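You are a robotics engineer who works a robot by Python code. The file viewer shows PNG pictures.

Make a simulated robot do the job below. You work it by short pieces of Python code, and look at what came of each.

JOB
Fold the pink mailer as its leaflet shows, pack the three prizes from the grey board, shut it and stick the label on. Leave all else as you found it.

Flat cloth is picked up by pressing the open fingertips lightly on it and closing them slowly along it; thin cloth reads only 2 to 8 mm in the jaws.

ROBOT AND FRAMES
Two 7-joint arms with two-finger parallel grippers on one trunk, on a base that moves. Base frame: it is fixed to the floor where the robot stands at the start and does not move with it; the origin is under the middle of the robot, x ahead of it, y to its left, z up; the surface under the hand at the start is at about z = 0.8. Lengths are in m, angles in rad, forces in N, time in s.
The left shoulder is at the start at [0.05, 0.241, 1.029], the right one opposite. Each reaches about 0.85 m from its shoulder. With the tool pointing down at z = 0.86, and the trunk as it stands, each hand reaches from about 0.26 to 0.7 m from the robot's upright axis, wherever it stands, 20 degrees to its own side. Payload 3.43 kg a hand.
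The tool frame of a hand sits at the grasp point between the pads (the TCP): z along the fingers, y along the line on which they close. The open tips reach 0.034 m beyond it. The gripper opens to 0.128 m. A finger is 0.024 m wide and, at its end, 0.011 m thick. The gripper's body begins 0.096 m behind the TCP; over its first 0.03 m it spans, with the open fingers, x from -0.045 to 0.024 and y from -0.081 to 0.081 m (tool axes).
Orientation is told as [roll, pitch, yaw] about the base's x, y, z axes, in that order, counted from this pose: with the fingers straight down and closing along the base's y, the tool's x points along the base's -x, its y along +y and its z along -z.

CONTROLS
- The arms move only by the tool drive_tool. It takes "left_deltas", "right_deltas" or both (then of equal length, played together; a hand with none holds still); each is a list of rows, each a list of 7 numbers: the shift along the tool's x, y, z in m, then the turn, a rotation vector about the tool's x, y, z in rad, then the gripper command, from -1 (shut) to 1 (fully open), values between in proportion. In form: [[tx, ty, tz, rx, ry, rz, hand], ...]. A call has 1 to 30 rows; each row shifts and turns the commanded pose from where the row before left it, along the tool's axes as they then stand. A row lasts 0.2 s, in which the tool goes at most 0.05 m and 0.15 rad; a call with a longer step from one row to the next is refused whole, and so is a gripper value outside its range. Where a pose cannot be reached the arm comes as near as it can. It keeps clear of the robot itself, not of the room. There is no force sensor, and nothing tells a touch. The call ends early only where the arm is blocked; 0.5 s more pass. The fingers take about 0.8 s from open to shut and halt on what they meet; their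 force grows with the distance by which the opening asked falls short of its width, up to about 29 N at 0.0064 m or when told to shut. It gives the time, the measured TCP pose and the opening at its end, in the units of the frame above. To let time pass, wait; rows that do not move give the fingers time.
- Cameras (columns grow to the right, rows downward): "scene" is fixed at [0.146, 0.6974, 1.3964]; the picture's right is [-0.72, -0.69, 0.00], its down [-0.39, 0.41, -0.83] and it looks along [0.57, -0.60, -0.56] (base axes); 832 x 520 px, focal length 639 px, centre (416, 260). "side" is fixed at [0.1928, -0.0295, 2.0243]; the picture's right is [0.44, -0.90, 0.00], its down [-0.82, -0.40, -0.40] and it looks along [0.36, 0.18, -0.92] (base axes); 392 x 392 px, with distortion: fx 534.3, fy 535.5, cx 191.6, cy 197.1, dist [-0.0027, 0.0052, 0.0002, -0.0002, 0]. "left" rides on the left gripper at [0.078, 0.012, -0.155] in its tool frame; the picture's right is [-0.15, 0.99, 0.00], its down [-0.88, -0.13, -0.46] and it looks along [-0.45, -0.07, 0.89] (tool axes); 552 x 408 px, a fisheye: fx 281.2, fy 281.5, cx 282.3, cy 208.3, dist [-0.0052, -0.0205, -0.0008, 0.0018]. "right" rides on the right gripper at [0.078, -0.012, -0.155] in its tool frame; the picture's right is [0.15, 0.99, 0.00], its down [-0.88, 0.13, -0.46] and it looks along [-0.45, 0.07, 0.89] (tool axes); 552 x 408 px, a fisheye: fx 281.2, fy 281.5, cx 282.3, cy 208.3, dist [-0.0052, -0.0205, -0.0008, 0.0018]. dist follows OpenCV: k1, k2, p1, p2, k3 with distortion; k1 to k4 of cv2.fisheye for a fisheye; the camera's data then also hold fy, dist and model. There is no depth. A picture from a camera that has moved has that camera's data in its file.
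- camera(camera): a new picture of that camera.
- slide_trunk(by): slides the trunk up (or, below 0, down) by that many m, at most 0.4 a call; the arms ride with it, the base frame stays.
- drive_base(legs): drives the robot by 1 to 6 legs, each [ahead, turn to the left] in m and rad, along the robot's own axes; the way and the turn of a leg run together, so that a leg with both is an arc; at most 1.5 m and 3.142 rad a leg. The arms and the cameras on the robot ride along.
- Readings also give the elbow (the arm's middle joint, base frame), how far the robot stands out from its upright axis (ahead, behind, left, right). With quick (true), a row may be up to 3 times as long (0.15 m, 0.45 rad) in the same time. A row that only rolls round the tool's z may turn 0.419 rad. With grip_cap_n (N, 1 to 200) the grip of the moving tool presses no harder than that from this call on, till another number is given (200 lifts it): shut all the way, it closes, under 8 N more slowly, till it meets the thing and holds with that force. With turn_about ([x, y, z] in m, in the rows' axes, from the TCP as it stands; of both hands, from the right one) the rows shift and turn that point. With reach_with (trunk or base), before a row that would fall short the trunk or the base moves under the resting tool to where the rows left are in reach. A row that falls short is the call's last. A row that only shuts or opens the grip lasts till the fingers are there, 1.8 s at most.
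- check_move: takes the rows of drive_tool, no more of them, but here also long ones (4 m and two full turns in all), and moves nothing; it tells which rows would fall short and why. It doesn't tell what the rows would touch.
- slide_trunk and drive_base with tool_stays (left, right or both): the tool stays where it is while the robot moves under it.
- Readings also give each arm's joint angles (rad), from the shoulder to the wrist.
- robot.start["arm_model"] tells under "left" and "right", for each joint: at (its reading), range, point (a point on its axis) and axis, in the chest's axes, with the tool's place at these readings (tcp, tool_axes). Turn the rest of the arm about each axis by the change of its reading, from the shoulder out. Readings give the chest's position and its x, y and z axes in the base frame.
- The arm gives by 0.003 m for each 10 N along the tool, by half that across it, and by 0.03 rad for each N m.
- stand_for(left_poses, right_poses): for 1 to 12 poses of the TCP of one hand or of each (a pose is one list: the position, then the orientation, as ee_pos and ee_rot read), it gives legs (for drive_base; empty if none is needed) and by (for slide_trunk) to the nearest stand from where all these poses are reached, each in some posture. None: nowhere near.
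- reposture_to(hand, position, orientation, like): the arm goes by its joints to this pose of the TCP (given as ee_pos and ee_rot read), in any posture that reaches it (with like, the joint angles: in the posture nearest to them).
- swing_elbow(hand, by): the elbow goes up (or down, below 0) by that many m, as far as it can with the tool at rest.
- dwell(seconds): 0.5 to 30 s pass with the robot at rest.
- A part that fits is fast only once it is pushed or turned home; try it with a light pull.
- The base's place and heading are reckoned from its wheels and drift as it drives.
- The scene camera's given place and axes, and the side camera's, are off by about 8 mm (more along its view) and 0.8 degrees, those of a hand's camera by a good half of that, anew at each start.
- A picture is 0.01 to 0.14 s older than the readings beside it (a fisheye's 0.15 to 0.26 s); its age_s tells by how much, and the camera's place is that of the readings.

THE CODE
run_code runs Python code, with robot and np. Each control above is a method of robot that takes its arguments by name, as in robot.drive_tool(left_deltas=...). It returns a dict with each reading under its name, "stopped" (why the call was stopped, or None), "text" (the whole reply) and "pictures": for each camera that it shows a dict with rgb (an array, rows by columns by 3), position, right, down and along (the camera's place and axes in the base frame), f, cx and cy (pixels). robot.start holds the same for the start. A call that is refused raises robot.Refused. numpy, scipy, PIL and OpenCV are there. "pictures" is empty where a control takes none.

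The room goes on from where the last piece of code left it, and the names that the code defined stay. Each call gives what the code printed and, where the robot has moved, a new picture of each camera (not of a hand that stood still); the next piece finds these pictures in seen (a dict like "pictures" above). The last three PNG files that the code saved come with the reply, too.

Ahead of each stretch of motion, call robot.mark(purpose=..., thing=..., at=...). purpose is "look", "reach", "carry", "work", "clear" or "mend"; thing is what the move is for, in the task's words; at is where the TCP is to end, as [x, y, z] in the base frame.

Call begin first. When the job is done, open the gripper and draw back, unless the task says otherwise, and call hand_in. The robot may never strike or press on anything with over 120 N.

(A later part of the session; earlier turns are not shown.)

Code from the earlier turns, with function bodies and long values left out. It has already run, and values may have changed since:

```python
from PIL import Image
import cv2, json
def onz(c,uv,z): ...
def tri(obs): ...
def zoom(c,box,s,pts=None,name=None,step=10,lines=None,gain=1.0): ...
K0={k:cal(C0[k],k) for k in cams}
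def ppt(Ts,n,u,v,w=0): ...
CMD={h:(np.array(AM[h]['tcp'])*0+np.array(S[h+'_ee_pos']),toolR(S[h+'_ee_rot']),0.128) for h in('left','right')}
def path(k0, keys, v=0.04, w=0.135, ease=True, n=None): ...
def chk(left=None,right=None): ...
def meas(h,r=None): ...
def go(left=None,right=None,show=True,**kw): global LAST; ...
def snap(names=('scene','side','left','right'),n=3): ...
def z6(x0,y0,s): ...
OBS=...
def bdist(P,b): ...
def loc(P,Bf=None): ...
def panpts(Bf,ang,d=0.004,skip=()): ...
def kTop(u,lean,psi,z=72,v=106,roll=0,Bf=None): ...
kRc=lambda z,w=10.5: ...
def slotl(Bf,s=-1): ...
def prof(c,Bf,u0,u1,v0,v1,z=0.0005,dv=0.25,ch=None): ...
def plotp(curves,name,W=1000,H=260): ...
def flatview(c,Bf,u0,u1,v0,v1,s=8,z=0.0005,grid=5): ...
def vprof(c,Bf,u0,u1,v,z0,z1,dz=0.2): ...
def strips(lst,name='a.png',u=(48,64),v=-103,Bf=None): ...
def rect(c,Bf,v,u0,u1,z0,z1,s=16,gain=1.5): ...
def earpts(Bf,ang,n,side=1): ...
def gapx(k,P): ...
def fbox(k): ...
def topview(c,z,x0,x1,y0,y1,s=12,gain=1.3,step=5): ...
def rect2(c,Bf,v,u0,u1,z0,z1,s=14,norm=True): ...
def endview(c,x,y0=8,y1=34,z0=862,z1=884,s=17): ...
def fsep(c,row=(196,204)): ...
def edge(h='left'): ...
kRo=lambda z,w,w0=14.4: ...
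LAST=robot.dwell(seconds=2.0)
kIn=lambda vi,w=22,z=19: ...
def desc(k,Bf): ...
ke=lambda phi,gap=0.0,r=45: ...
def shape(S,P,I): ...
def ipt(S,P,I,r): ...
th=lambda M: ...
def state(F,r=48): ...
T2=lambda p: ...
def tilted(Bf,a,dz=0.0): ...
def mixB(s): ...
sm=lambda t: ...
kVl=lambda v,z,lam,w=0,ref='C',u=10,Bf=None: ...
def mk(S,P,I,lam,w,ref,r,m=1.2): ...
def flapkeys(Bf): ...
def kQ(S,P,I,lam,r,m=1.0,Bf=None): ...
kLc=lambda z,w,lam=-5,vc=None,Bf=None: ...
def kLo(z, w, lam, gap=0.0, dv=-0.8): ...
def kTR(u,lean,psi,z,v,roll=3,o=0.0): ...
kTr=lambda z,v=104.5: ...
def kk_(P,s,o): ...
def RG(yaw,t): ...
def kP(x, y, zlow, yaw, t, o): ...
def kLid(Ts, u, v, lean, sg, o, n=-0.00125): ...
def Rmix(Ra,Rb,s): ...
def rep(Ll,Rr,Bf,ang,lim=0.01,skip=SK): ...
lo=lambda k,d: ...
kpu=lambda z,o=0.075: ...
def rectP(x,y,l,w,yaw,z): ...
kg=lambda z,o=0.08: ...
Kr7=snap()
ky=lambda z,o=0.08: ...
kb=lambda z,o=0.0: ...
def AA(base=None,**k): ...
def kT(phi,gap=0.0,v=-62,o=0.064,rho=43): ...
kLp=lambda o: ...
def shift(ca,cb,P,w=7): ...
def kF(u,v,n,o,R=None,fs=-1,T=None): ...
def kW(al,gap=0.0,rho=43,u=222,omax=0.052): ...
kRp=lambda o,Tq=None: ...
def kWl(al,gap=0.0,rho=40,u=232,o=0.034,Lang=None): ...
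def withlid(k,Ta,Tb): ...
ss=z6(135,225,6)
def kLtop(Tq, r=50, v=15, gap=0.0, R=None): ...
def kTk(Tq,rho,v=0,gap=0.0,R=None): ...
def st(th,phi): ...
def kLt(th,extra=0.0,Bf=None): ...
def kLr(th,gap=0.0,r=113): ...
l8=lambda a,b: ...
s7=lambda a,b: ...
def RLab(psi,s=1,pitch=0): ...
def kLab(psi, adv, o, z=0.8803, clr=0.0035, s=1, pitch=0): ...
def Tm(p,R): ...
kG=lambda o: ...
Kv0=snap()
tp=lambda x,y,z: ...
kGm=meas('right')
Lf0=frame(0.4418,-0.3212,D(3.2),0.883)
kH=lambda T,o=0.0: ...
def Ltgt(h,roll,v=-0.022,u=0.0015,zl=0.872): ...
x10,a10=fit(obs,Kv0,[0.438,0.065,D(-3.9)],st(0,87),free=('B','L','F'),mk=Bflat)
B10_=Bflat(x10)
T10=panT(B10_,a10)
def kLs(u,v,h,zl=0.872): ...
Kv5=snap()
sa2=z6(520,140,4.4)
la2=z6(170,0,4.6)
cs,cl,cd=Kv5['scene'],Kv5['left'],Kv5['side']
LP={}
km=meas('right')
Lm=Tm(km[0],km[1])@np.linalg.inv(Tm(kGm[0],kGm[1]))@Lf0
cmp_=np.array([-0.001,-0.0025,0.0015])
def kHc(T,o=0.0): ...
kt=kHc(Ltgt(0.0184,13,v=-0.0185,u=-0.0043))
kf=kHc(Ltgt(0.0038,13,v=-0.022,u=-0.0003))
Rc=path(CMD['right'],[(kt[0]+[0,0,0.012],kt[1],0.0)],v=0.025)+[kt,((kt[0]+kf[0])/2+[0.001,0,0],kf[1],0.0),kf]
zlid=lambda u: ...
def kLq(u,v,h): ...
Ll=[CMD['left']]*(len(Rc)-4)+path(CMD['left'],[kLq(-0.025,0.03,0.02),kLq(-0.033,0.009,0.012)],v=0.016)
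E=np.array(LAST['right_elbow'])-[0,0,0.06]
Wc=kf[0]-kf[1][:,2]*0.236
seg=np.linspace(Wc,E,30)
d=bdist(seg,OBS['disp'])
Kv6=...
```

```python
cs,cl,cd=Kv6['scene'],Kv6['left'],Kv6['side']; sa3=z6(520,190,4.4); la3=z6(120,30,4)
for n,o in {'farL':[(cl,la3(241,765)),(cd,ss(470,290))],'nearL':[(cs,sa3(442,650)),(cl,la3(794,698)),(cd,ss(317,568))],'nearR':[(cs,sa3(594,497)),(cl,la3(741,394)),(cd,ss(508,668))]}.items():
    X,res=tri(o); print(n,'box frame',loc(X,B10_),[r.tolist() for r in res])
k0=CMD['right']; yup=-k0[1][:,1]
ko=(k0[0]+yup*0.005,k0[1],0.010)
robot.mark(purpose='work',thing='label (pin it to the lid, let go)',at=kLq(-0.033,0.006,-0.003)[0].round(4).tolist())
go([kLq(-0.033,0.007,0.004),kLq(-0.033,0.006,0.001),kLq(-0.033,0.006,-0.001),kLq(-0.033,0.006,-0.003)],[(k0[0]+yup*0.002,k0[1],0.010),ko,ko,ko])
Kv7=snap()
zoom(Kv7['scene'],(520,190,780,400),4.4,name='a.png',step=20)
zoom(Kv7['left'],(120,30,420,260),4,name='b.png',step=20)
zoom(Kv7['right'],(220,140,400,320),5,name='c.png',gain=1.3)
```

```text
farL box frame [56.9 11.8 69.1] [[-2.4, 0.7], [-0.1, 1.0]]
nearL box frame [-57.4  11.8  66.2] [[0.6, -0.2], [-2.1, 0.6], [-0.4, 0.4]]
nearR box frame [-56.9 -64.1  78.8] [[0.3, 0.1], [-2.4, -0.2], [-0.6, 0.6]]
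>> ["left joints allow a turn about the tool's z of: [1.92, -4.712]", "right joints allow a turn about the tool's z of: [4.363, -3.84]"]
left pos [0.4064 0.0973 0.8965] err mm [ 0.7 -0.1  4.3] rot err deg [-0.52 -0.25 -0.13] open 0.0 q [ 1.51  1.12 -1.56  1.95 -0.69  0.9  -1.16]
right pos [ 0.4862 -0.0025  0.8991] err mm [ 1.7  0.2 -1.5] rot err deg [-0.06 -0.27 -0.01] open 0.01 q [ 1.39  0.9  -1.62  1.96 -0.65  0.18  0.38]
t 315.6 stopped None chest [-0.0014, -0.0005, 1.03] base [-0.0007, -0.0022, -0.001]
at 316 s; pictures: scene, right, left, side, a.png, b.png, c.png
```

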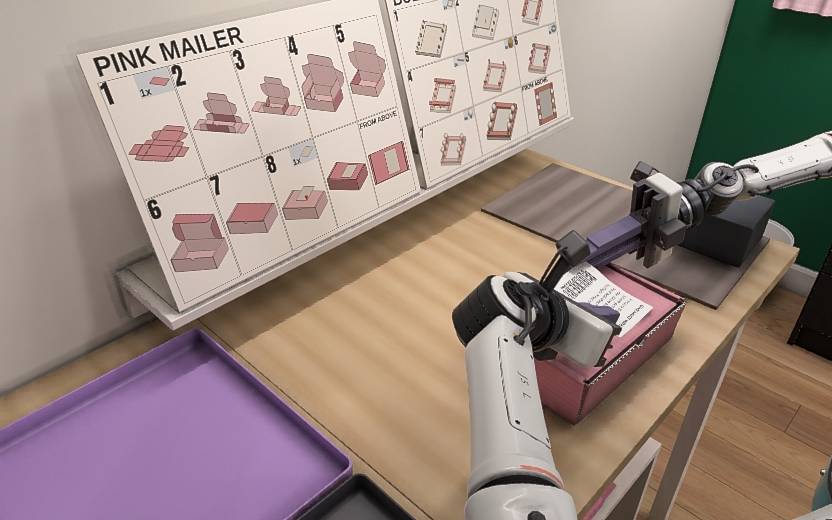

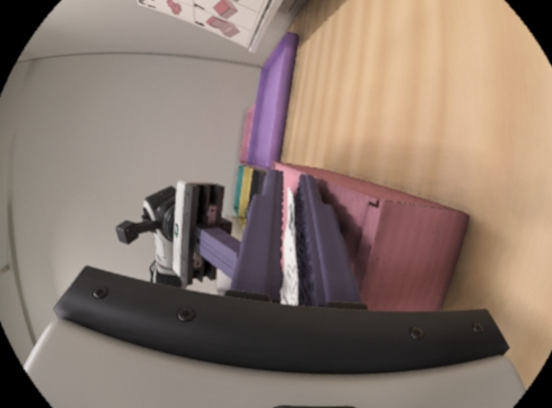

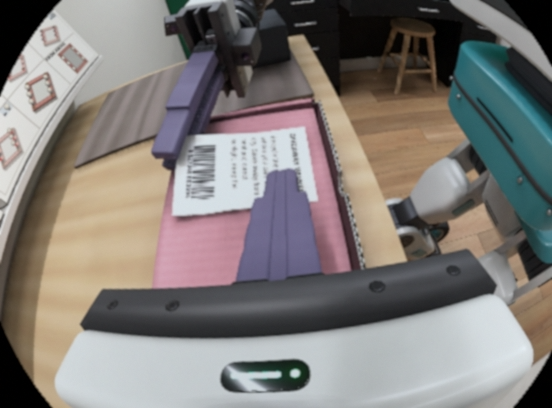

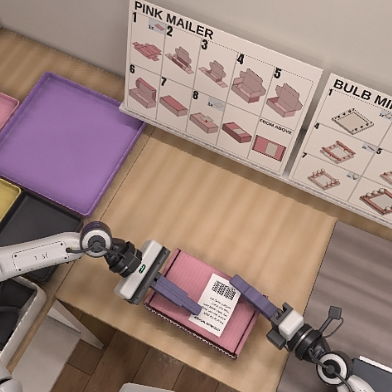

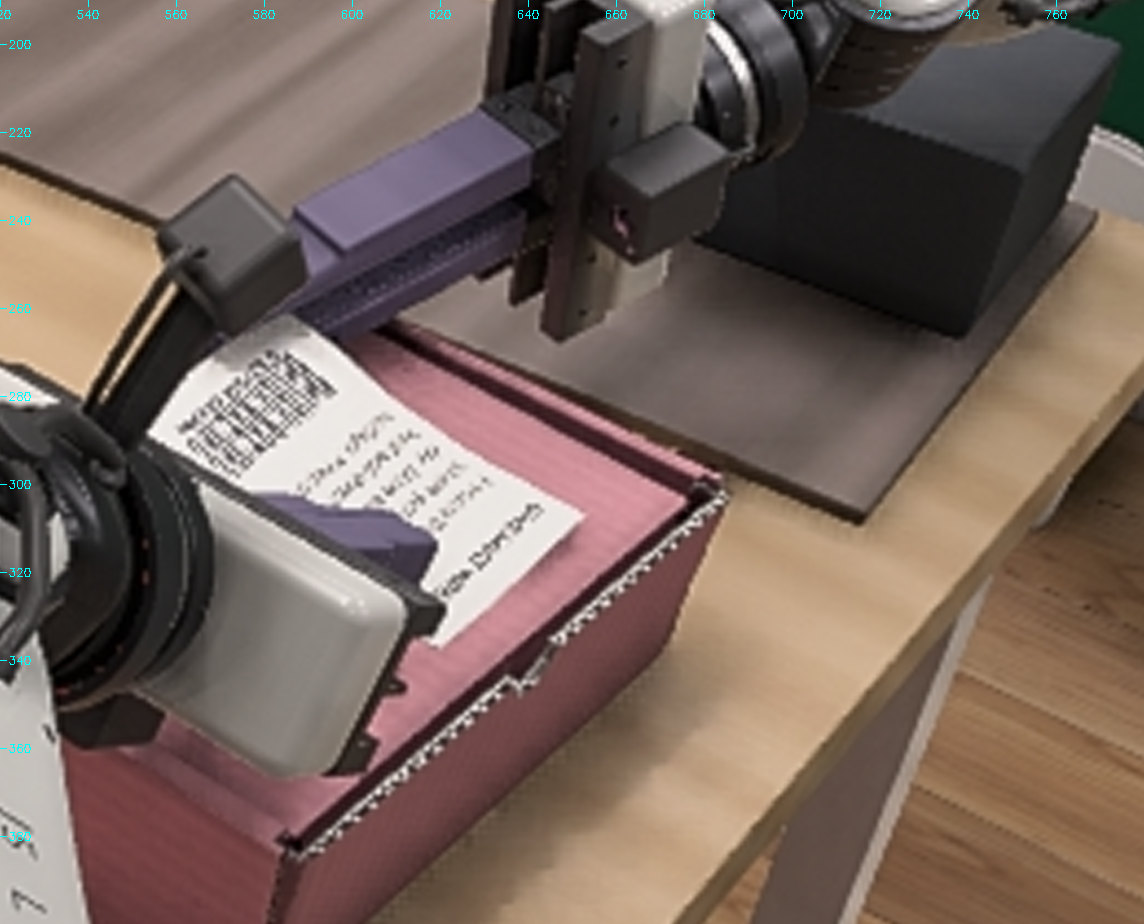

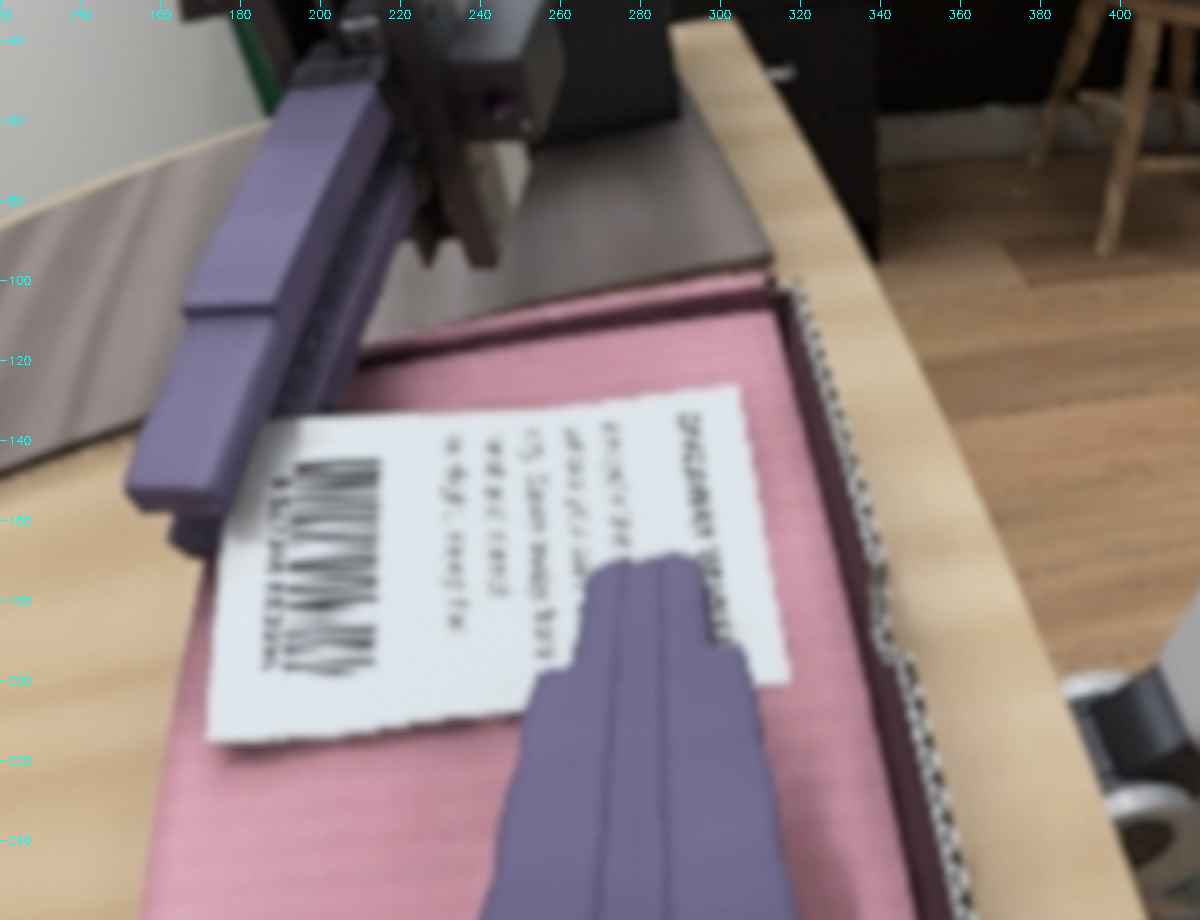

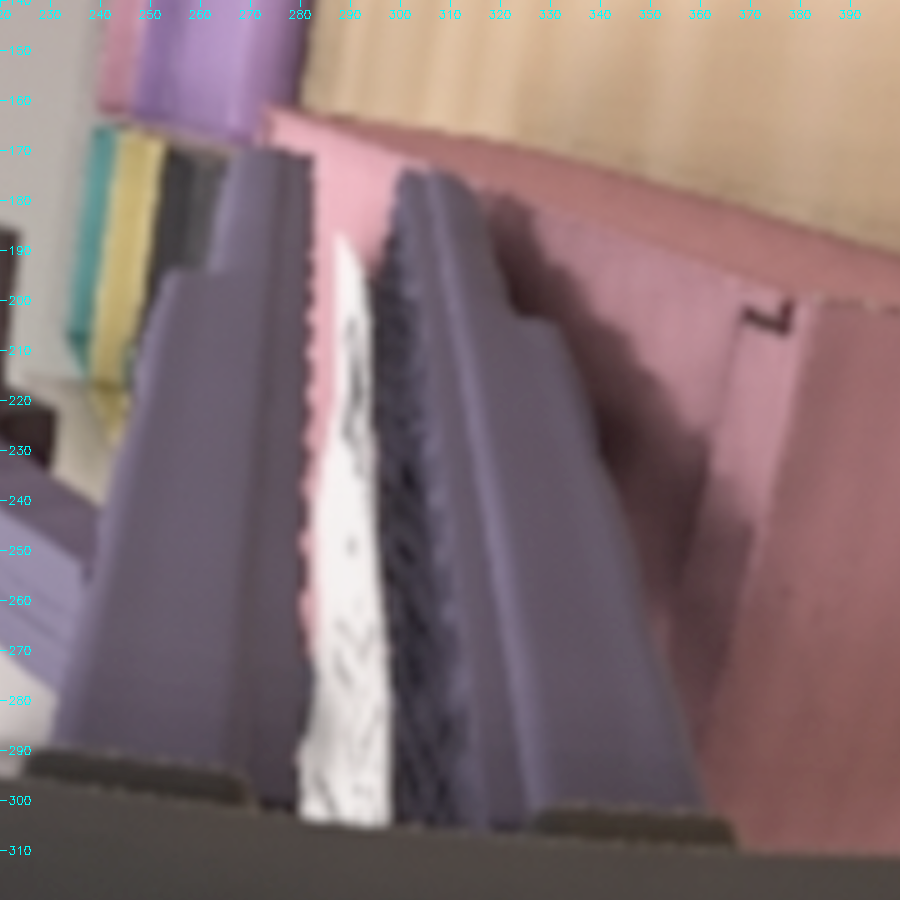

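```python
k0=CMD['right']; xt,zt=k0[1][:,0],k0[1][:,2]
Rr=[(k0[0]+xt*0.009-zt*0.002+[0,0,0.001],k0[1],0.01),(k0[0]+xt*0.023-zt*0.008+[0,0,0.004],k0[1],0.01)]
kend=(np.array([0.50,-0.14,1.03]),k0[1],0.128)
Rr+=path(Rr[-1],[(k0[0]+xt*0.03-zt*0.03+[0,0,0.04],k0[1],0.02),kend],v=0.035)
rep(None,Rr,B10_,a10,0.02); r=chk(None,Rr)
if 'every row is in reach' in r['text']:
    robot.mark(purpose='clear',thing='label',at=kend[0].round(4).tolist())
    go(None,Rr)
    Kv8=snap()
    zoom(Kv8['scene'],(520,220,720,400),5.4,name='a.png',step=20)
    zoom(Kv8['left'],(120,60,400,260),4.4,name='b.png',step=20)
    zoom(Kv8['side'],(135,235,285,370),7,name='c.png')
```

```text
0 [0.406 0.097 0.892] 0 [ 0.492 -0.007  0.903] 10 L: f+/L:0 f-/L:0 | R: f+/B:8 f+/L:8 f+/Wr:13 f+/Sr:13 f+/Pr:12 f+/Ir:12
1 [0.406 0.097 0.892] 0 [ 0.504 -0.017  0.908] 10 L: f+/L:0 f-/L:0 | R: f+/B:12 f+/L:12 f+/Wr:16 f+/Sr:17 f+/Pr:15 f+/Ir:15
2 [0.406 0.097 0.892] 0 [ 0.504 -0.025  0.924] 12 L: f+/L:0 f-/L:0 | R: 
3 [0.406 0.097 0.892] 0 [ 0.504 -0.04   0.949] 20 L: f+/L:0 f-/L:0 | R: 
4 [0.406 0.097 0.892] 0 [ 0.503 -0.058  0.97 ] 33 L: f+/L:0 f-/L:0 | R: 
5 [0.406 0.097 0.892] 0 [ 0.502 -0.079  0.991] 53 L: f+/L:0 f-/L:0 | R: 
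6 [0.406 0.097 0.892] 0 [ 0.502 -0.102  1.009] 80 L: f+/L:0 f-/L:0 | R: 
7 [0.406 0.097 0.892] 0 [ 0.5   -0.129  1.025] 113 L: f+/L:0 f-/L:0 | R: 
8 [0.406 0.097 0.892] 0 [ 0.5  -0.14  1.03] 128 L: f+/L:0 f-/L:0 | R: 
9 rows: every row is in reach
>> ["right joints allow a turn about the tool's z of: [3.142, -3.84]"]
left pos [0.4065 0.0974 0.8965] err mm [0.8 0.  4.3] rot err deg [-0.52 -0.28 -0.02] open 0.0 q [ 1.51  1.12 -1.56  1.95 -0.69  0.9  -1.16]
right pos [ 0.5006 -0.1387  1.0283] err mm [ 0.6  1.3 -1.7] rot err deg [-0.2  -0.34 -0.07] open 0.1281 q [ 1.58  1.2  -1.43  1.86 -0.5   0.68  0.46]
t 318.0 stopped None chest [-0.0014, -0.0005, 1.03] base [-0.0007, -0.0022, -0.001]
at 318 s; pictures: scene, right, side, a.png, b.png, c.png
```

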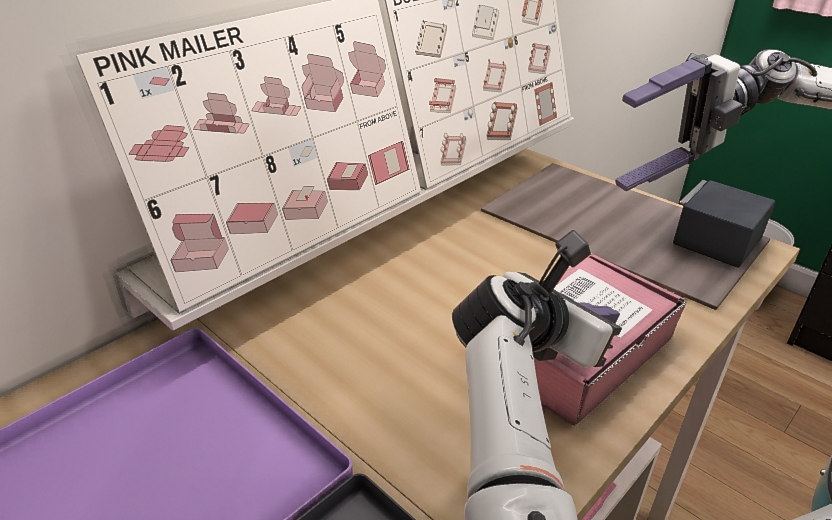

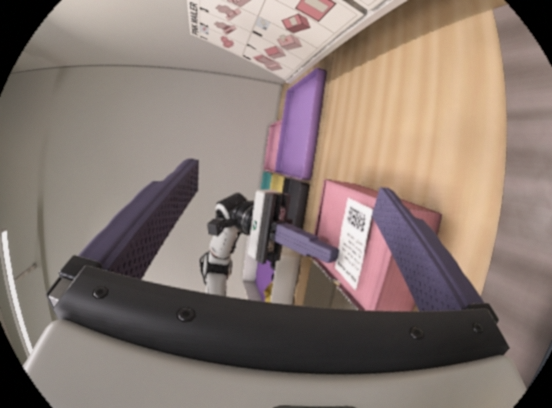

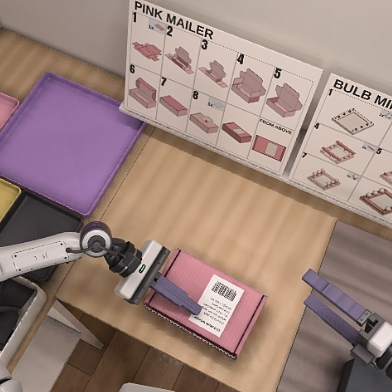

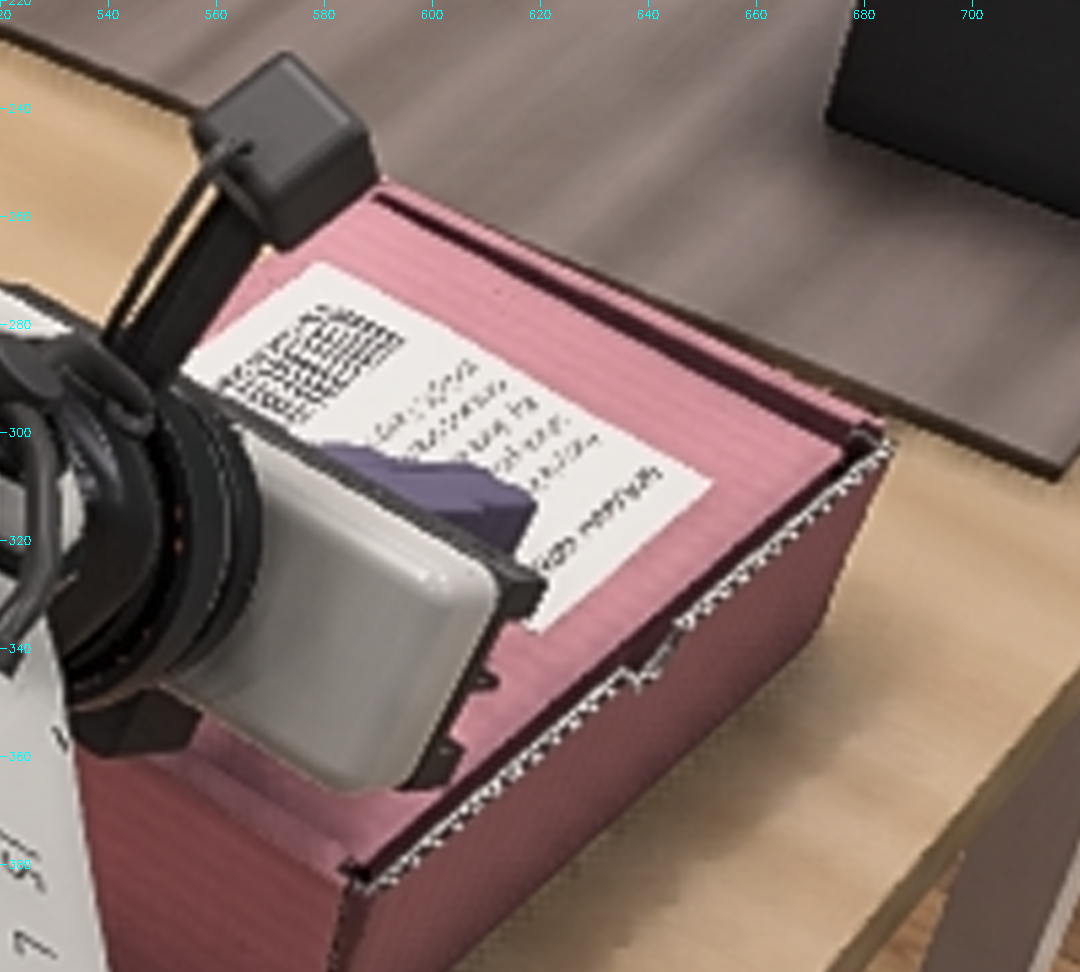

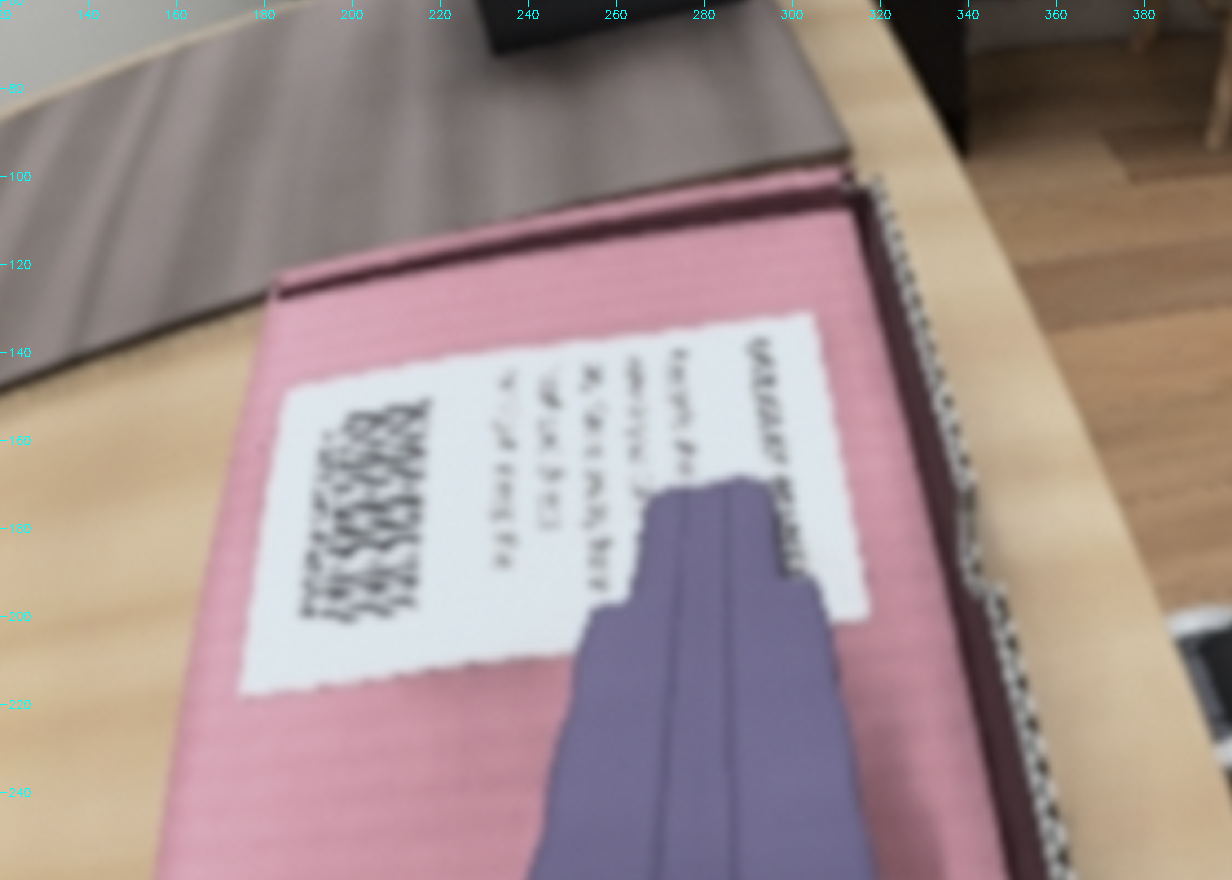

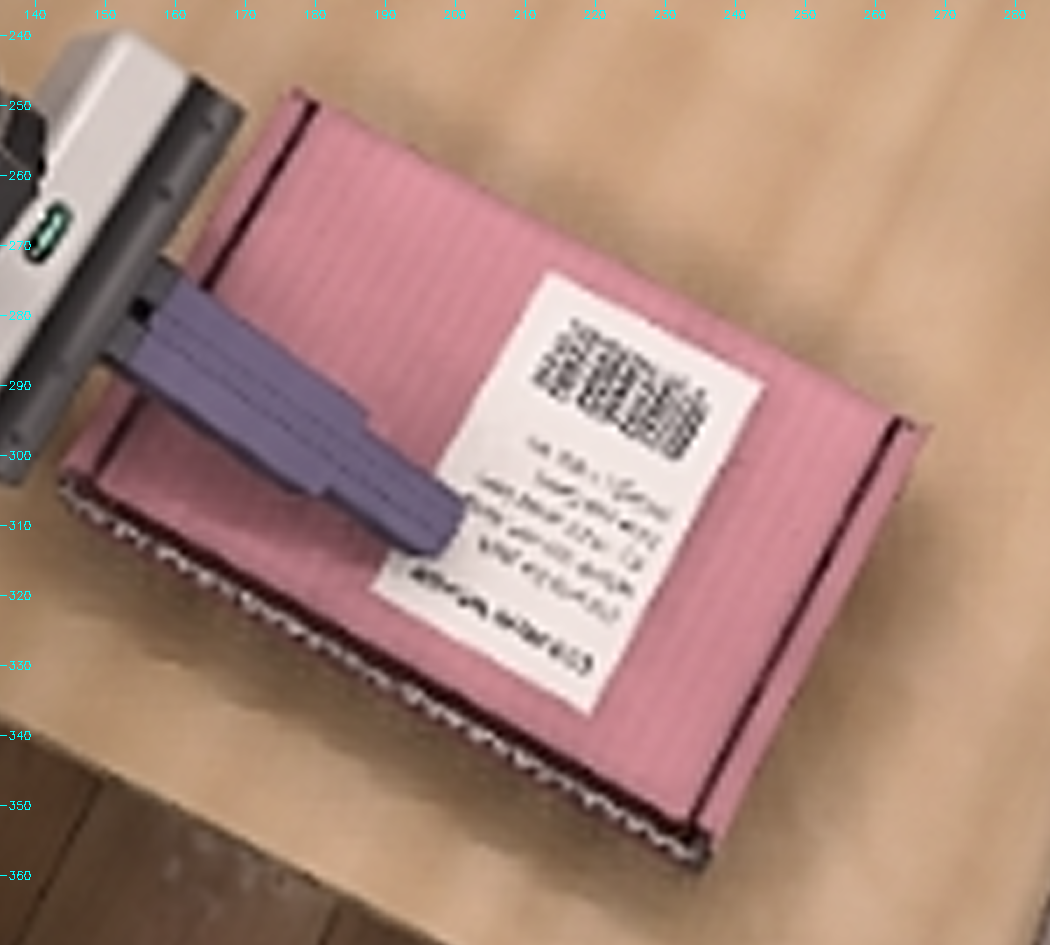

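```python
Ll=[kLq(-0.033,0.005,0.006)]
for u in(-0.036,0.0,0.038):
    Ll+=[kLq(u,-0.027,0.008),kLq(u,-0.027,0.001),kLq(u,-0.027,-0.003),kLq(u,-0.027,-0.003),kLq(u,-0.027,-0.003),kLq(u,-0.027,0.006)]
Ll=Ll[:-1]
rep(Ll[2::6],None,B10_,a10,0.025); r=chk(Ll,None)
if 'every row is in reach' in r['text']:
    robot.mark(purpose='work',thing='label (press it on)',at=Ll[-1][0].round(4).tolist())
    go(Ll,None)
    Kv9=snap()
    zoom(Kv9['left'],(150,100,450,290),4,name='b.png',step=20)
    zoom(Kv9['side'],(135,235,285,370),7,name='c.png')
```

```text
0 [0.401 0.065 0.896] 0 [ 0.5  -0.14  1.03] 128 L: f+/L:1 f+/T:23 f-/L:1 | R: 
1 [0.437 0.062 0.898] 0 [ 0.5  -0.14  1.03] 128 L: f+/L:1 f-/L:1 | R: 
2 [0.475 0.06  0.899] 0 [ 0.5  -0.14  1.03] 128 L: f+/L:1 f-/B:20 f-/L:1 | R: 
18 rows: every row is in reach
>> ["left joints allow a turn about the tool's z of: [2.094, -4.887]"]
left pos [0.4751 0.0606 0.8975] err mm [0.5 0.4 2.5] rot err deg [-0.29 -0.24 -0.18] open 0.0 q [ 1.53  0.87 -1.55  1.67 -0.68  0.94 -1.16]
right pos [ 0.5003 -0.1387  1.0284] err mm [ 0.3  1.3 -1.6] rot err deg [-0.2  -0.34  0.04] open 0.1281 q [ 1.59  1.2  -1.43  1.86 -0.5   0.68  0.47]
t 321.8 stopped None chest [-0.0003, 0.0002, 1.0271] base [-0.0007, -0.0022, -0.001]
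at 322 s; pictures: scene, left, side, b.png, c.png
```

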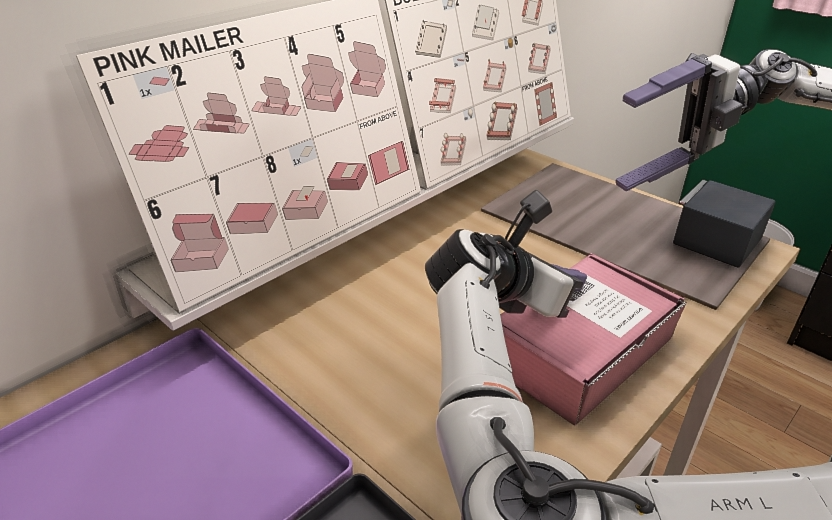

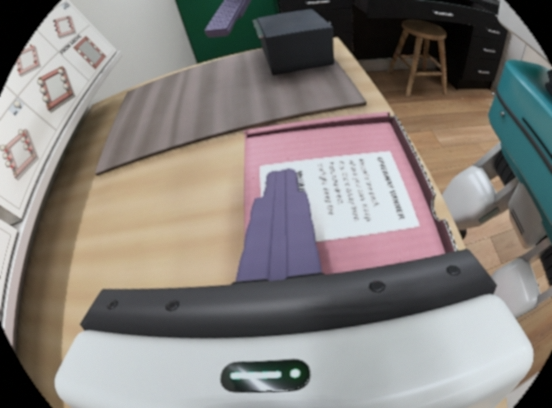

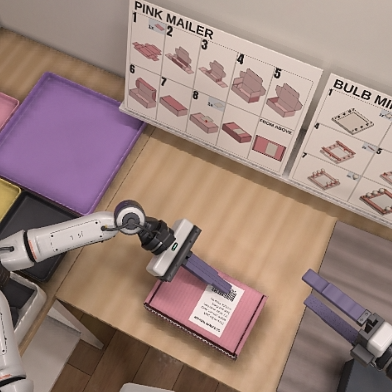

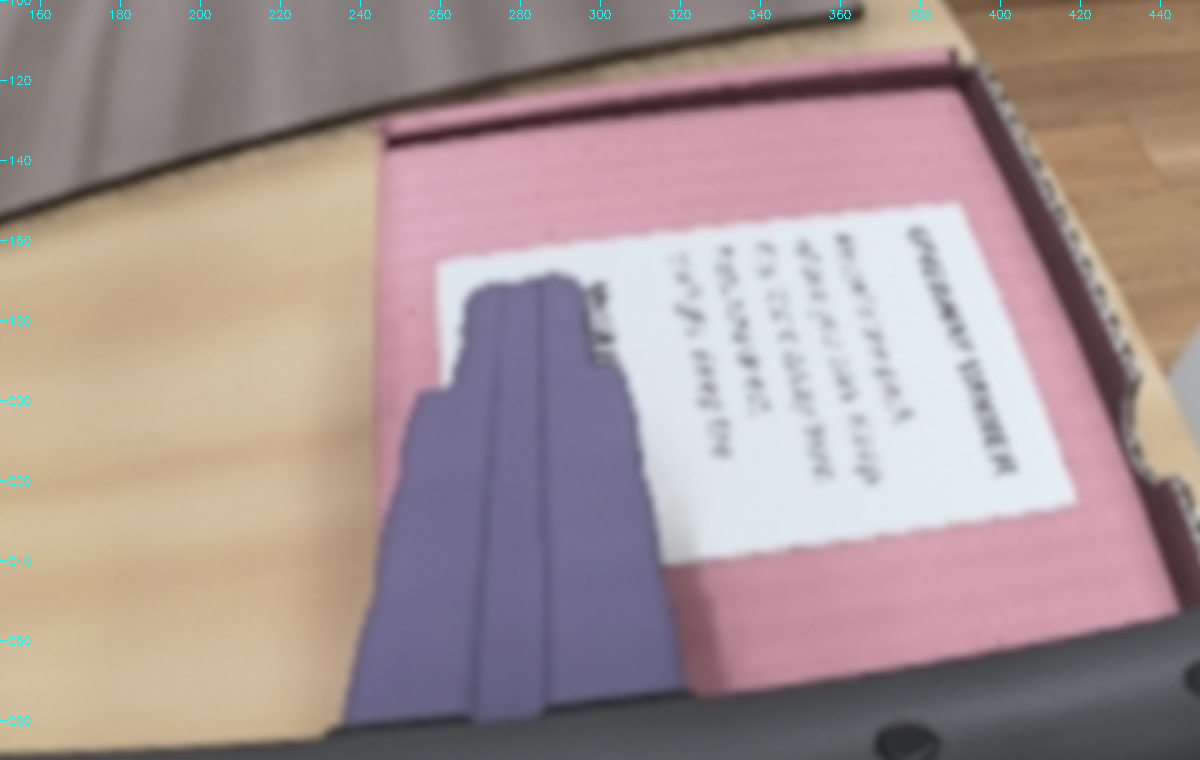

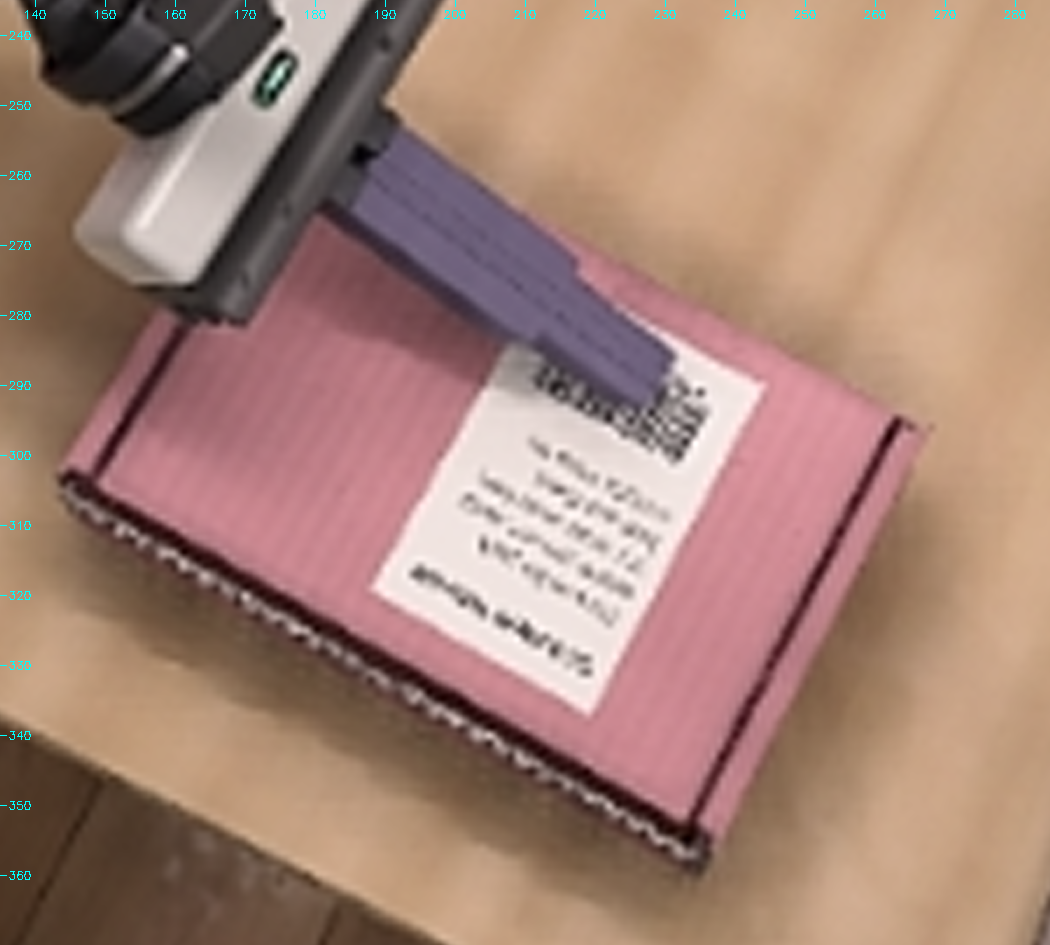

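```python
r=go([kLq(0.038,-0.027,-0.005)]*2,None)
k0=CMD['left']; kend=(np.array([0.46,0.25,1.03]),k0[1],0.128)
Ll=[kLq(0.038,-0.027,0.006)]; Ll+=path(Ll[0],[(k0[0]+np.array([-0.002,0.03,0.05]),k0[1],0.02),kend],v=0.04)
rep(Ll,None,B10_,a10,0.02); r=chk(Ll,None)
if 'every row is in reach' in r['text']:
    robot.mark(purpose='clear',thing='label and pink mailer',at=kend[0].round(4).tolist())
    go(Ll,None)
    Kw0=snap(n=6)
    zoom(Kw0['scene'],(470,235,710,435),5,name='a.png',step=20)
    zoom(Kw0['left'],(200,50,440,270),4.5,name='b.png',step=20)
    zoom(Kw0['side'],(135,235,285,370),7,name='c.png')
```

```text
>> ["left joints allow a turn about the tool's z of: [2.094, -4.887]"]
left pos [0.4749 0.0609 0.8974] err mm [0.3 0.7 4.4] rot err deg [-0.59 -0.33 -0.15] open 0.0 q [ 1.52  0.88 -1.55  1.67 -0.68  0.94 -1.17]
right pos [ 0.5001 -0.1386  1.0286] err mm [ 0.1  1.4 -1.4] rot err deg [-0.2  -0.34  0.04] open 0.1281 q [ 1.59  1.2  -1.43  1.86 -0.5   0.68  0.47]
t 322.3 stopped None chest [-0.0005, 0.0003, 1.0271] base [-0.0007, -0.0022, -0.001]
0 [0.475 0.06  0.904] 0 [ 0.5  -0.14  1.03] 128 L: f+/L:6 f-/L:6 | R: 
1 [0.474 0.073 0.924] 9 [ 0.5  -0.14  1.03] 128 L:  | R: 
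2 [0.472 0.099 0.951] 26 [ 0.5  -0.14  1.03] 128 L:  | R: 
3 [0.47  0.128 0.974] 45 [ 0.5  -0.14  1.03] 128 L:  | R: 
4 [0.467 0.16  0.995] 67 [ 0.5  -0.14  1.03] 128 L:  | R: 
5 [0.465 0.195 1.013] 91 [ 0.5  -0.14  1.03] 128 L:  | R: 
6 [0.461 0.234 1.026] 117 [ 0.5  -0.14  1.03] 128 L:  | R: 
7 [0.46 0.25 1.03] 128 [ 0.5  -0.14  1.03] 128 L:  | R: 
8 rows: every row is in reach
>> ["left joints allow a turn about the tool's z of: [1.92, -4.538]"]
left pos [0.4598 0.2507 1.0307] err mm [-0.2  0.7  0.7] rot err deg [-0.23 -0.13  0.25] open 0.1277 q [ 1.75  1.15 -1.44  1.43 -0.53  1.53 -1.2 ]
right pos [ 0.5007 -0.1387  1.0283] err mm [ 0.7  1.3 -1.7] rot err deg [-0.2  -0.34  0.04] open 0.1281 q [ 1.58  1.2  -1.43  1.86 -0.5   0.68  0.46]
t 324.5 stopped None chest [-0.0007, 0.0005, 1.0289] base [-0.0007, -0.0022, -0.001]
at 324 s; pictures: scene, left, side, a.png, b.png, c.png
```

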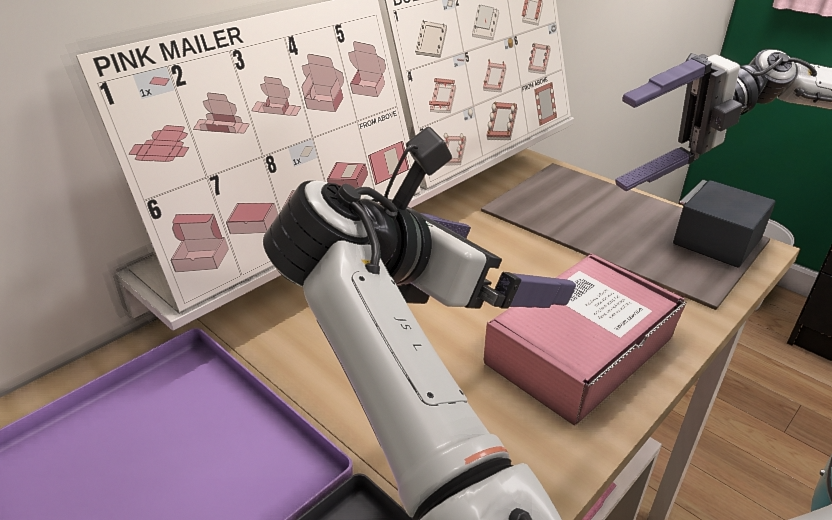

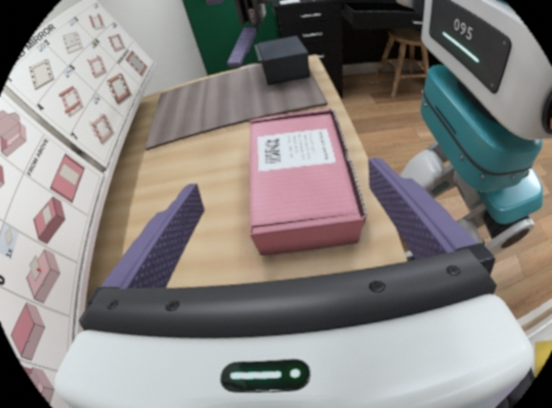

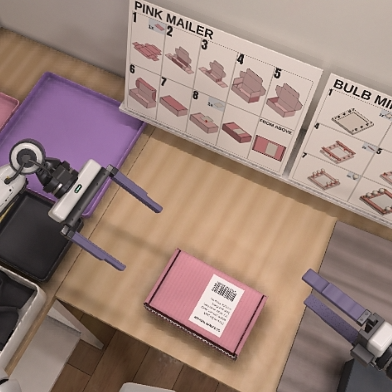

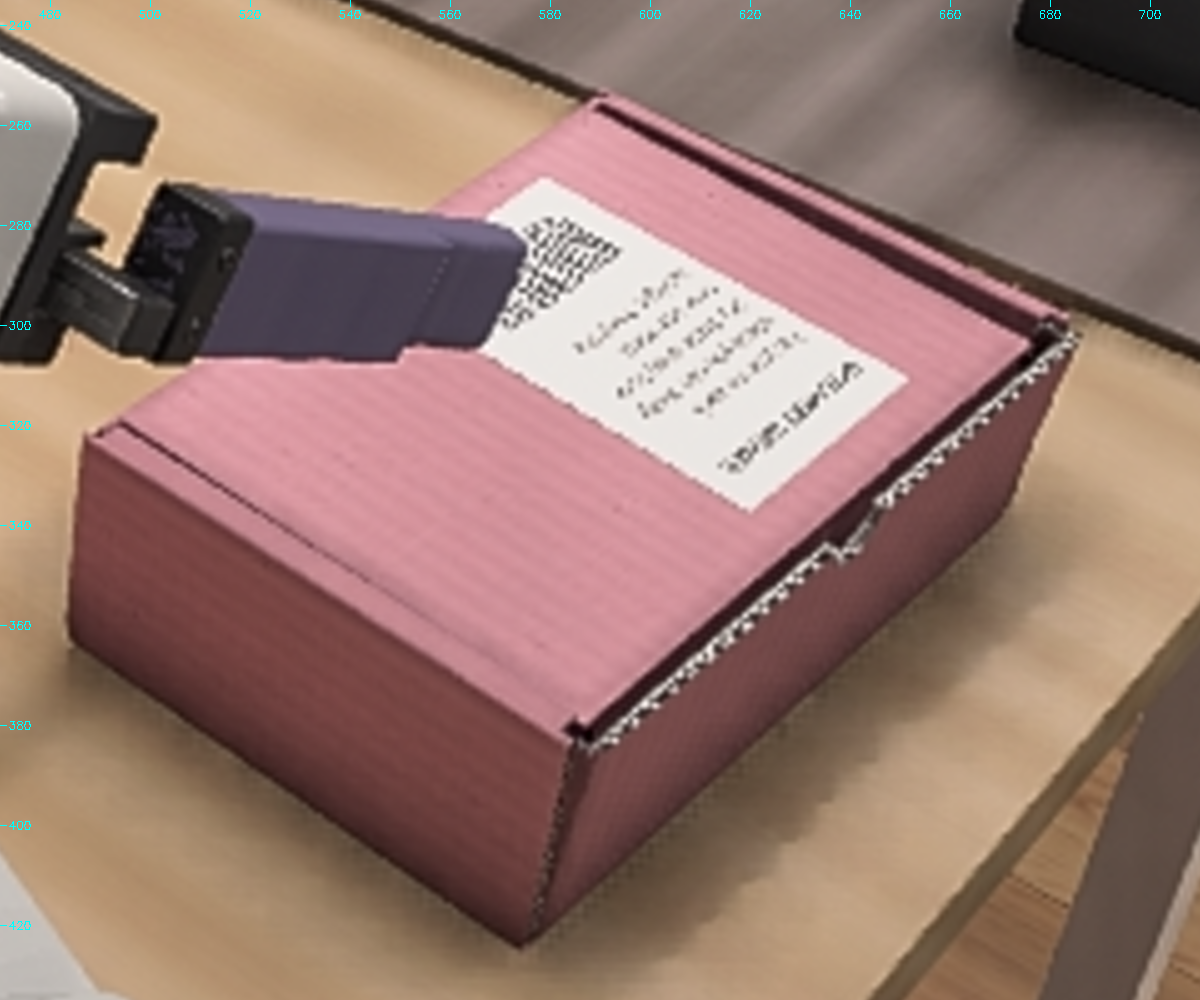

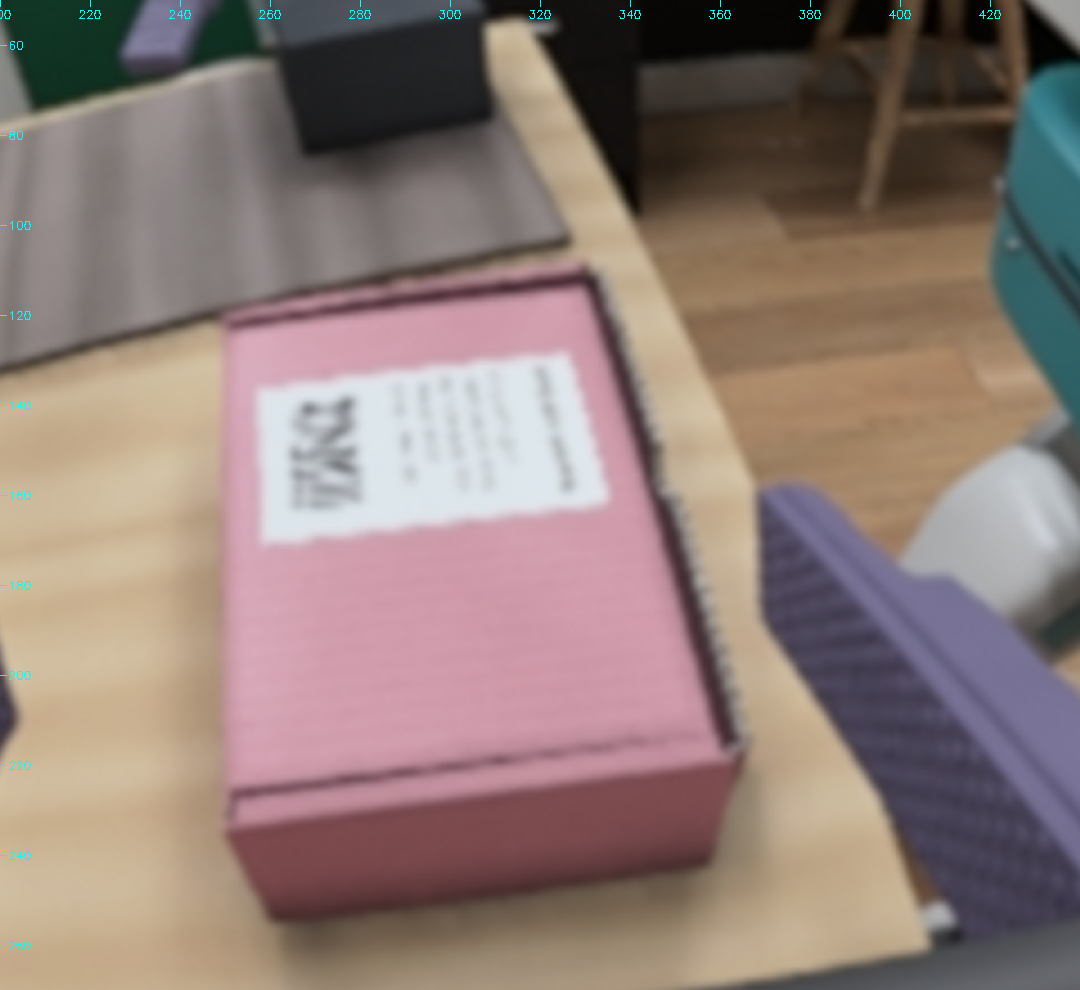

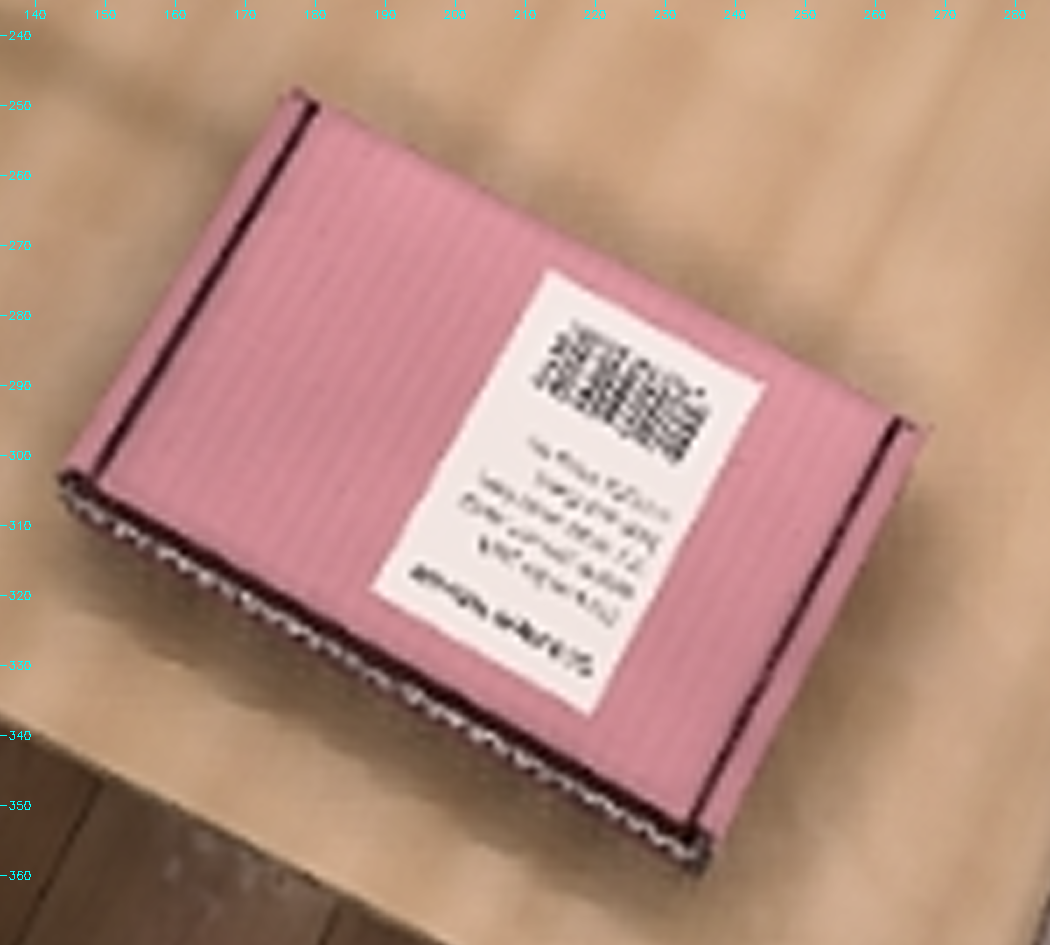

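```python
for n,u,v in[('L',280,102),('L',280,-102),('F',-140,109),('F',-140,-109)]:
    P=ppt(T10,n,u,v); print('creep since shutting',n,u,v,shift(Kv0['scene'],Kw0['scene'],P)[:2])
la=z6(135,235,7); Q=np.array([loc(onz(Kw0['side'],la(*p),z)[0],B10_) for p,z in(((549,269),0.8715),((768,384),0.8715),((589,718),0.8672),((369,586),0.8672))]); print('label corners u,v',Q[:,:2].tolist())
Image.fromarray(np.hstack([cv2.resize(K0['side']['rgb'],None,fx=1.8,fy=1.8),cv2.resize(Kw0['side']['rgb'],None,fx=1.8,fy=1.8)])).save('a.png')
Image.fromarray(np.vstack([K0['scene']['rgb'],Kw0['scene']['rgb']])).save('b.png')
print('dispenser',shift(Kr7['scene'],Kw0['scene'],np.array([0.356,-0.269,0.806]))[:2],shift(Kr7['scene'],Kw0['scene'],np.array([0.461,-0.263,0.806]))[:2])
```

```text
creep since shutting L 280 102 (array([0., 0.]), 0.99)
creep since shutting L 280 -102 (array([0., 0.]), 0.99)
creep since shutting F -140 109 (array([0., 0.]), 0.99)
creep since shutting F -140 -109 (array([0., 0.]), 0.99)
label corners u,v [[58.9, 12.3], [60.5, -64.5], [-55.6, -64.4], [-54.3, 12.8]]
dispenser (array([0., 0.]), 0.99) (array([0.125, 0.625]), 0.91)
at 324 s; pictures: a.png, b.png
```

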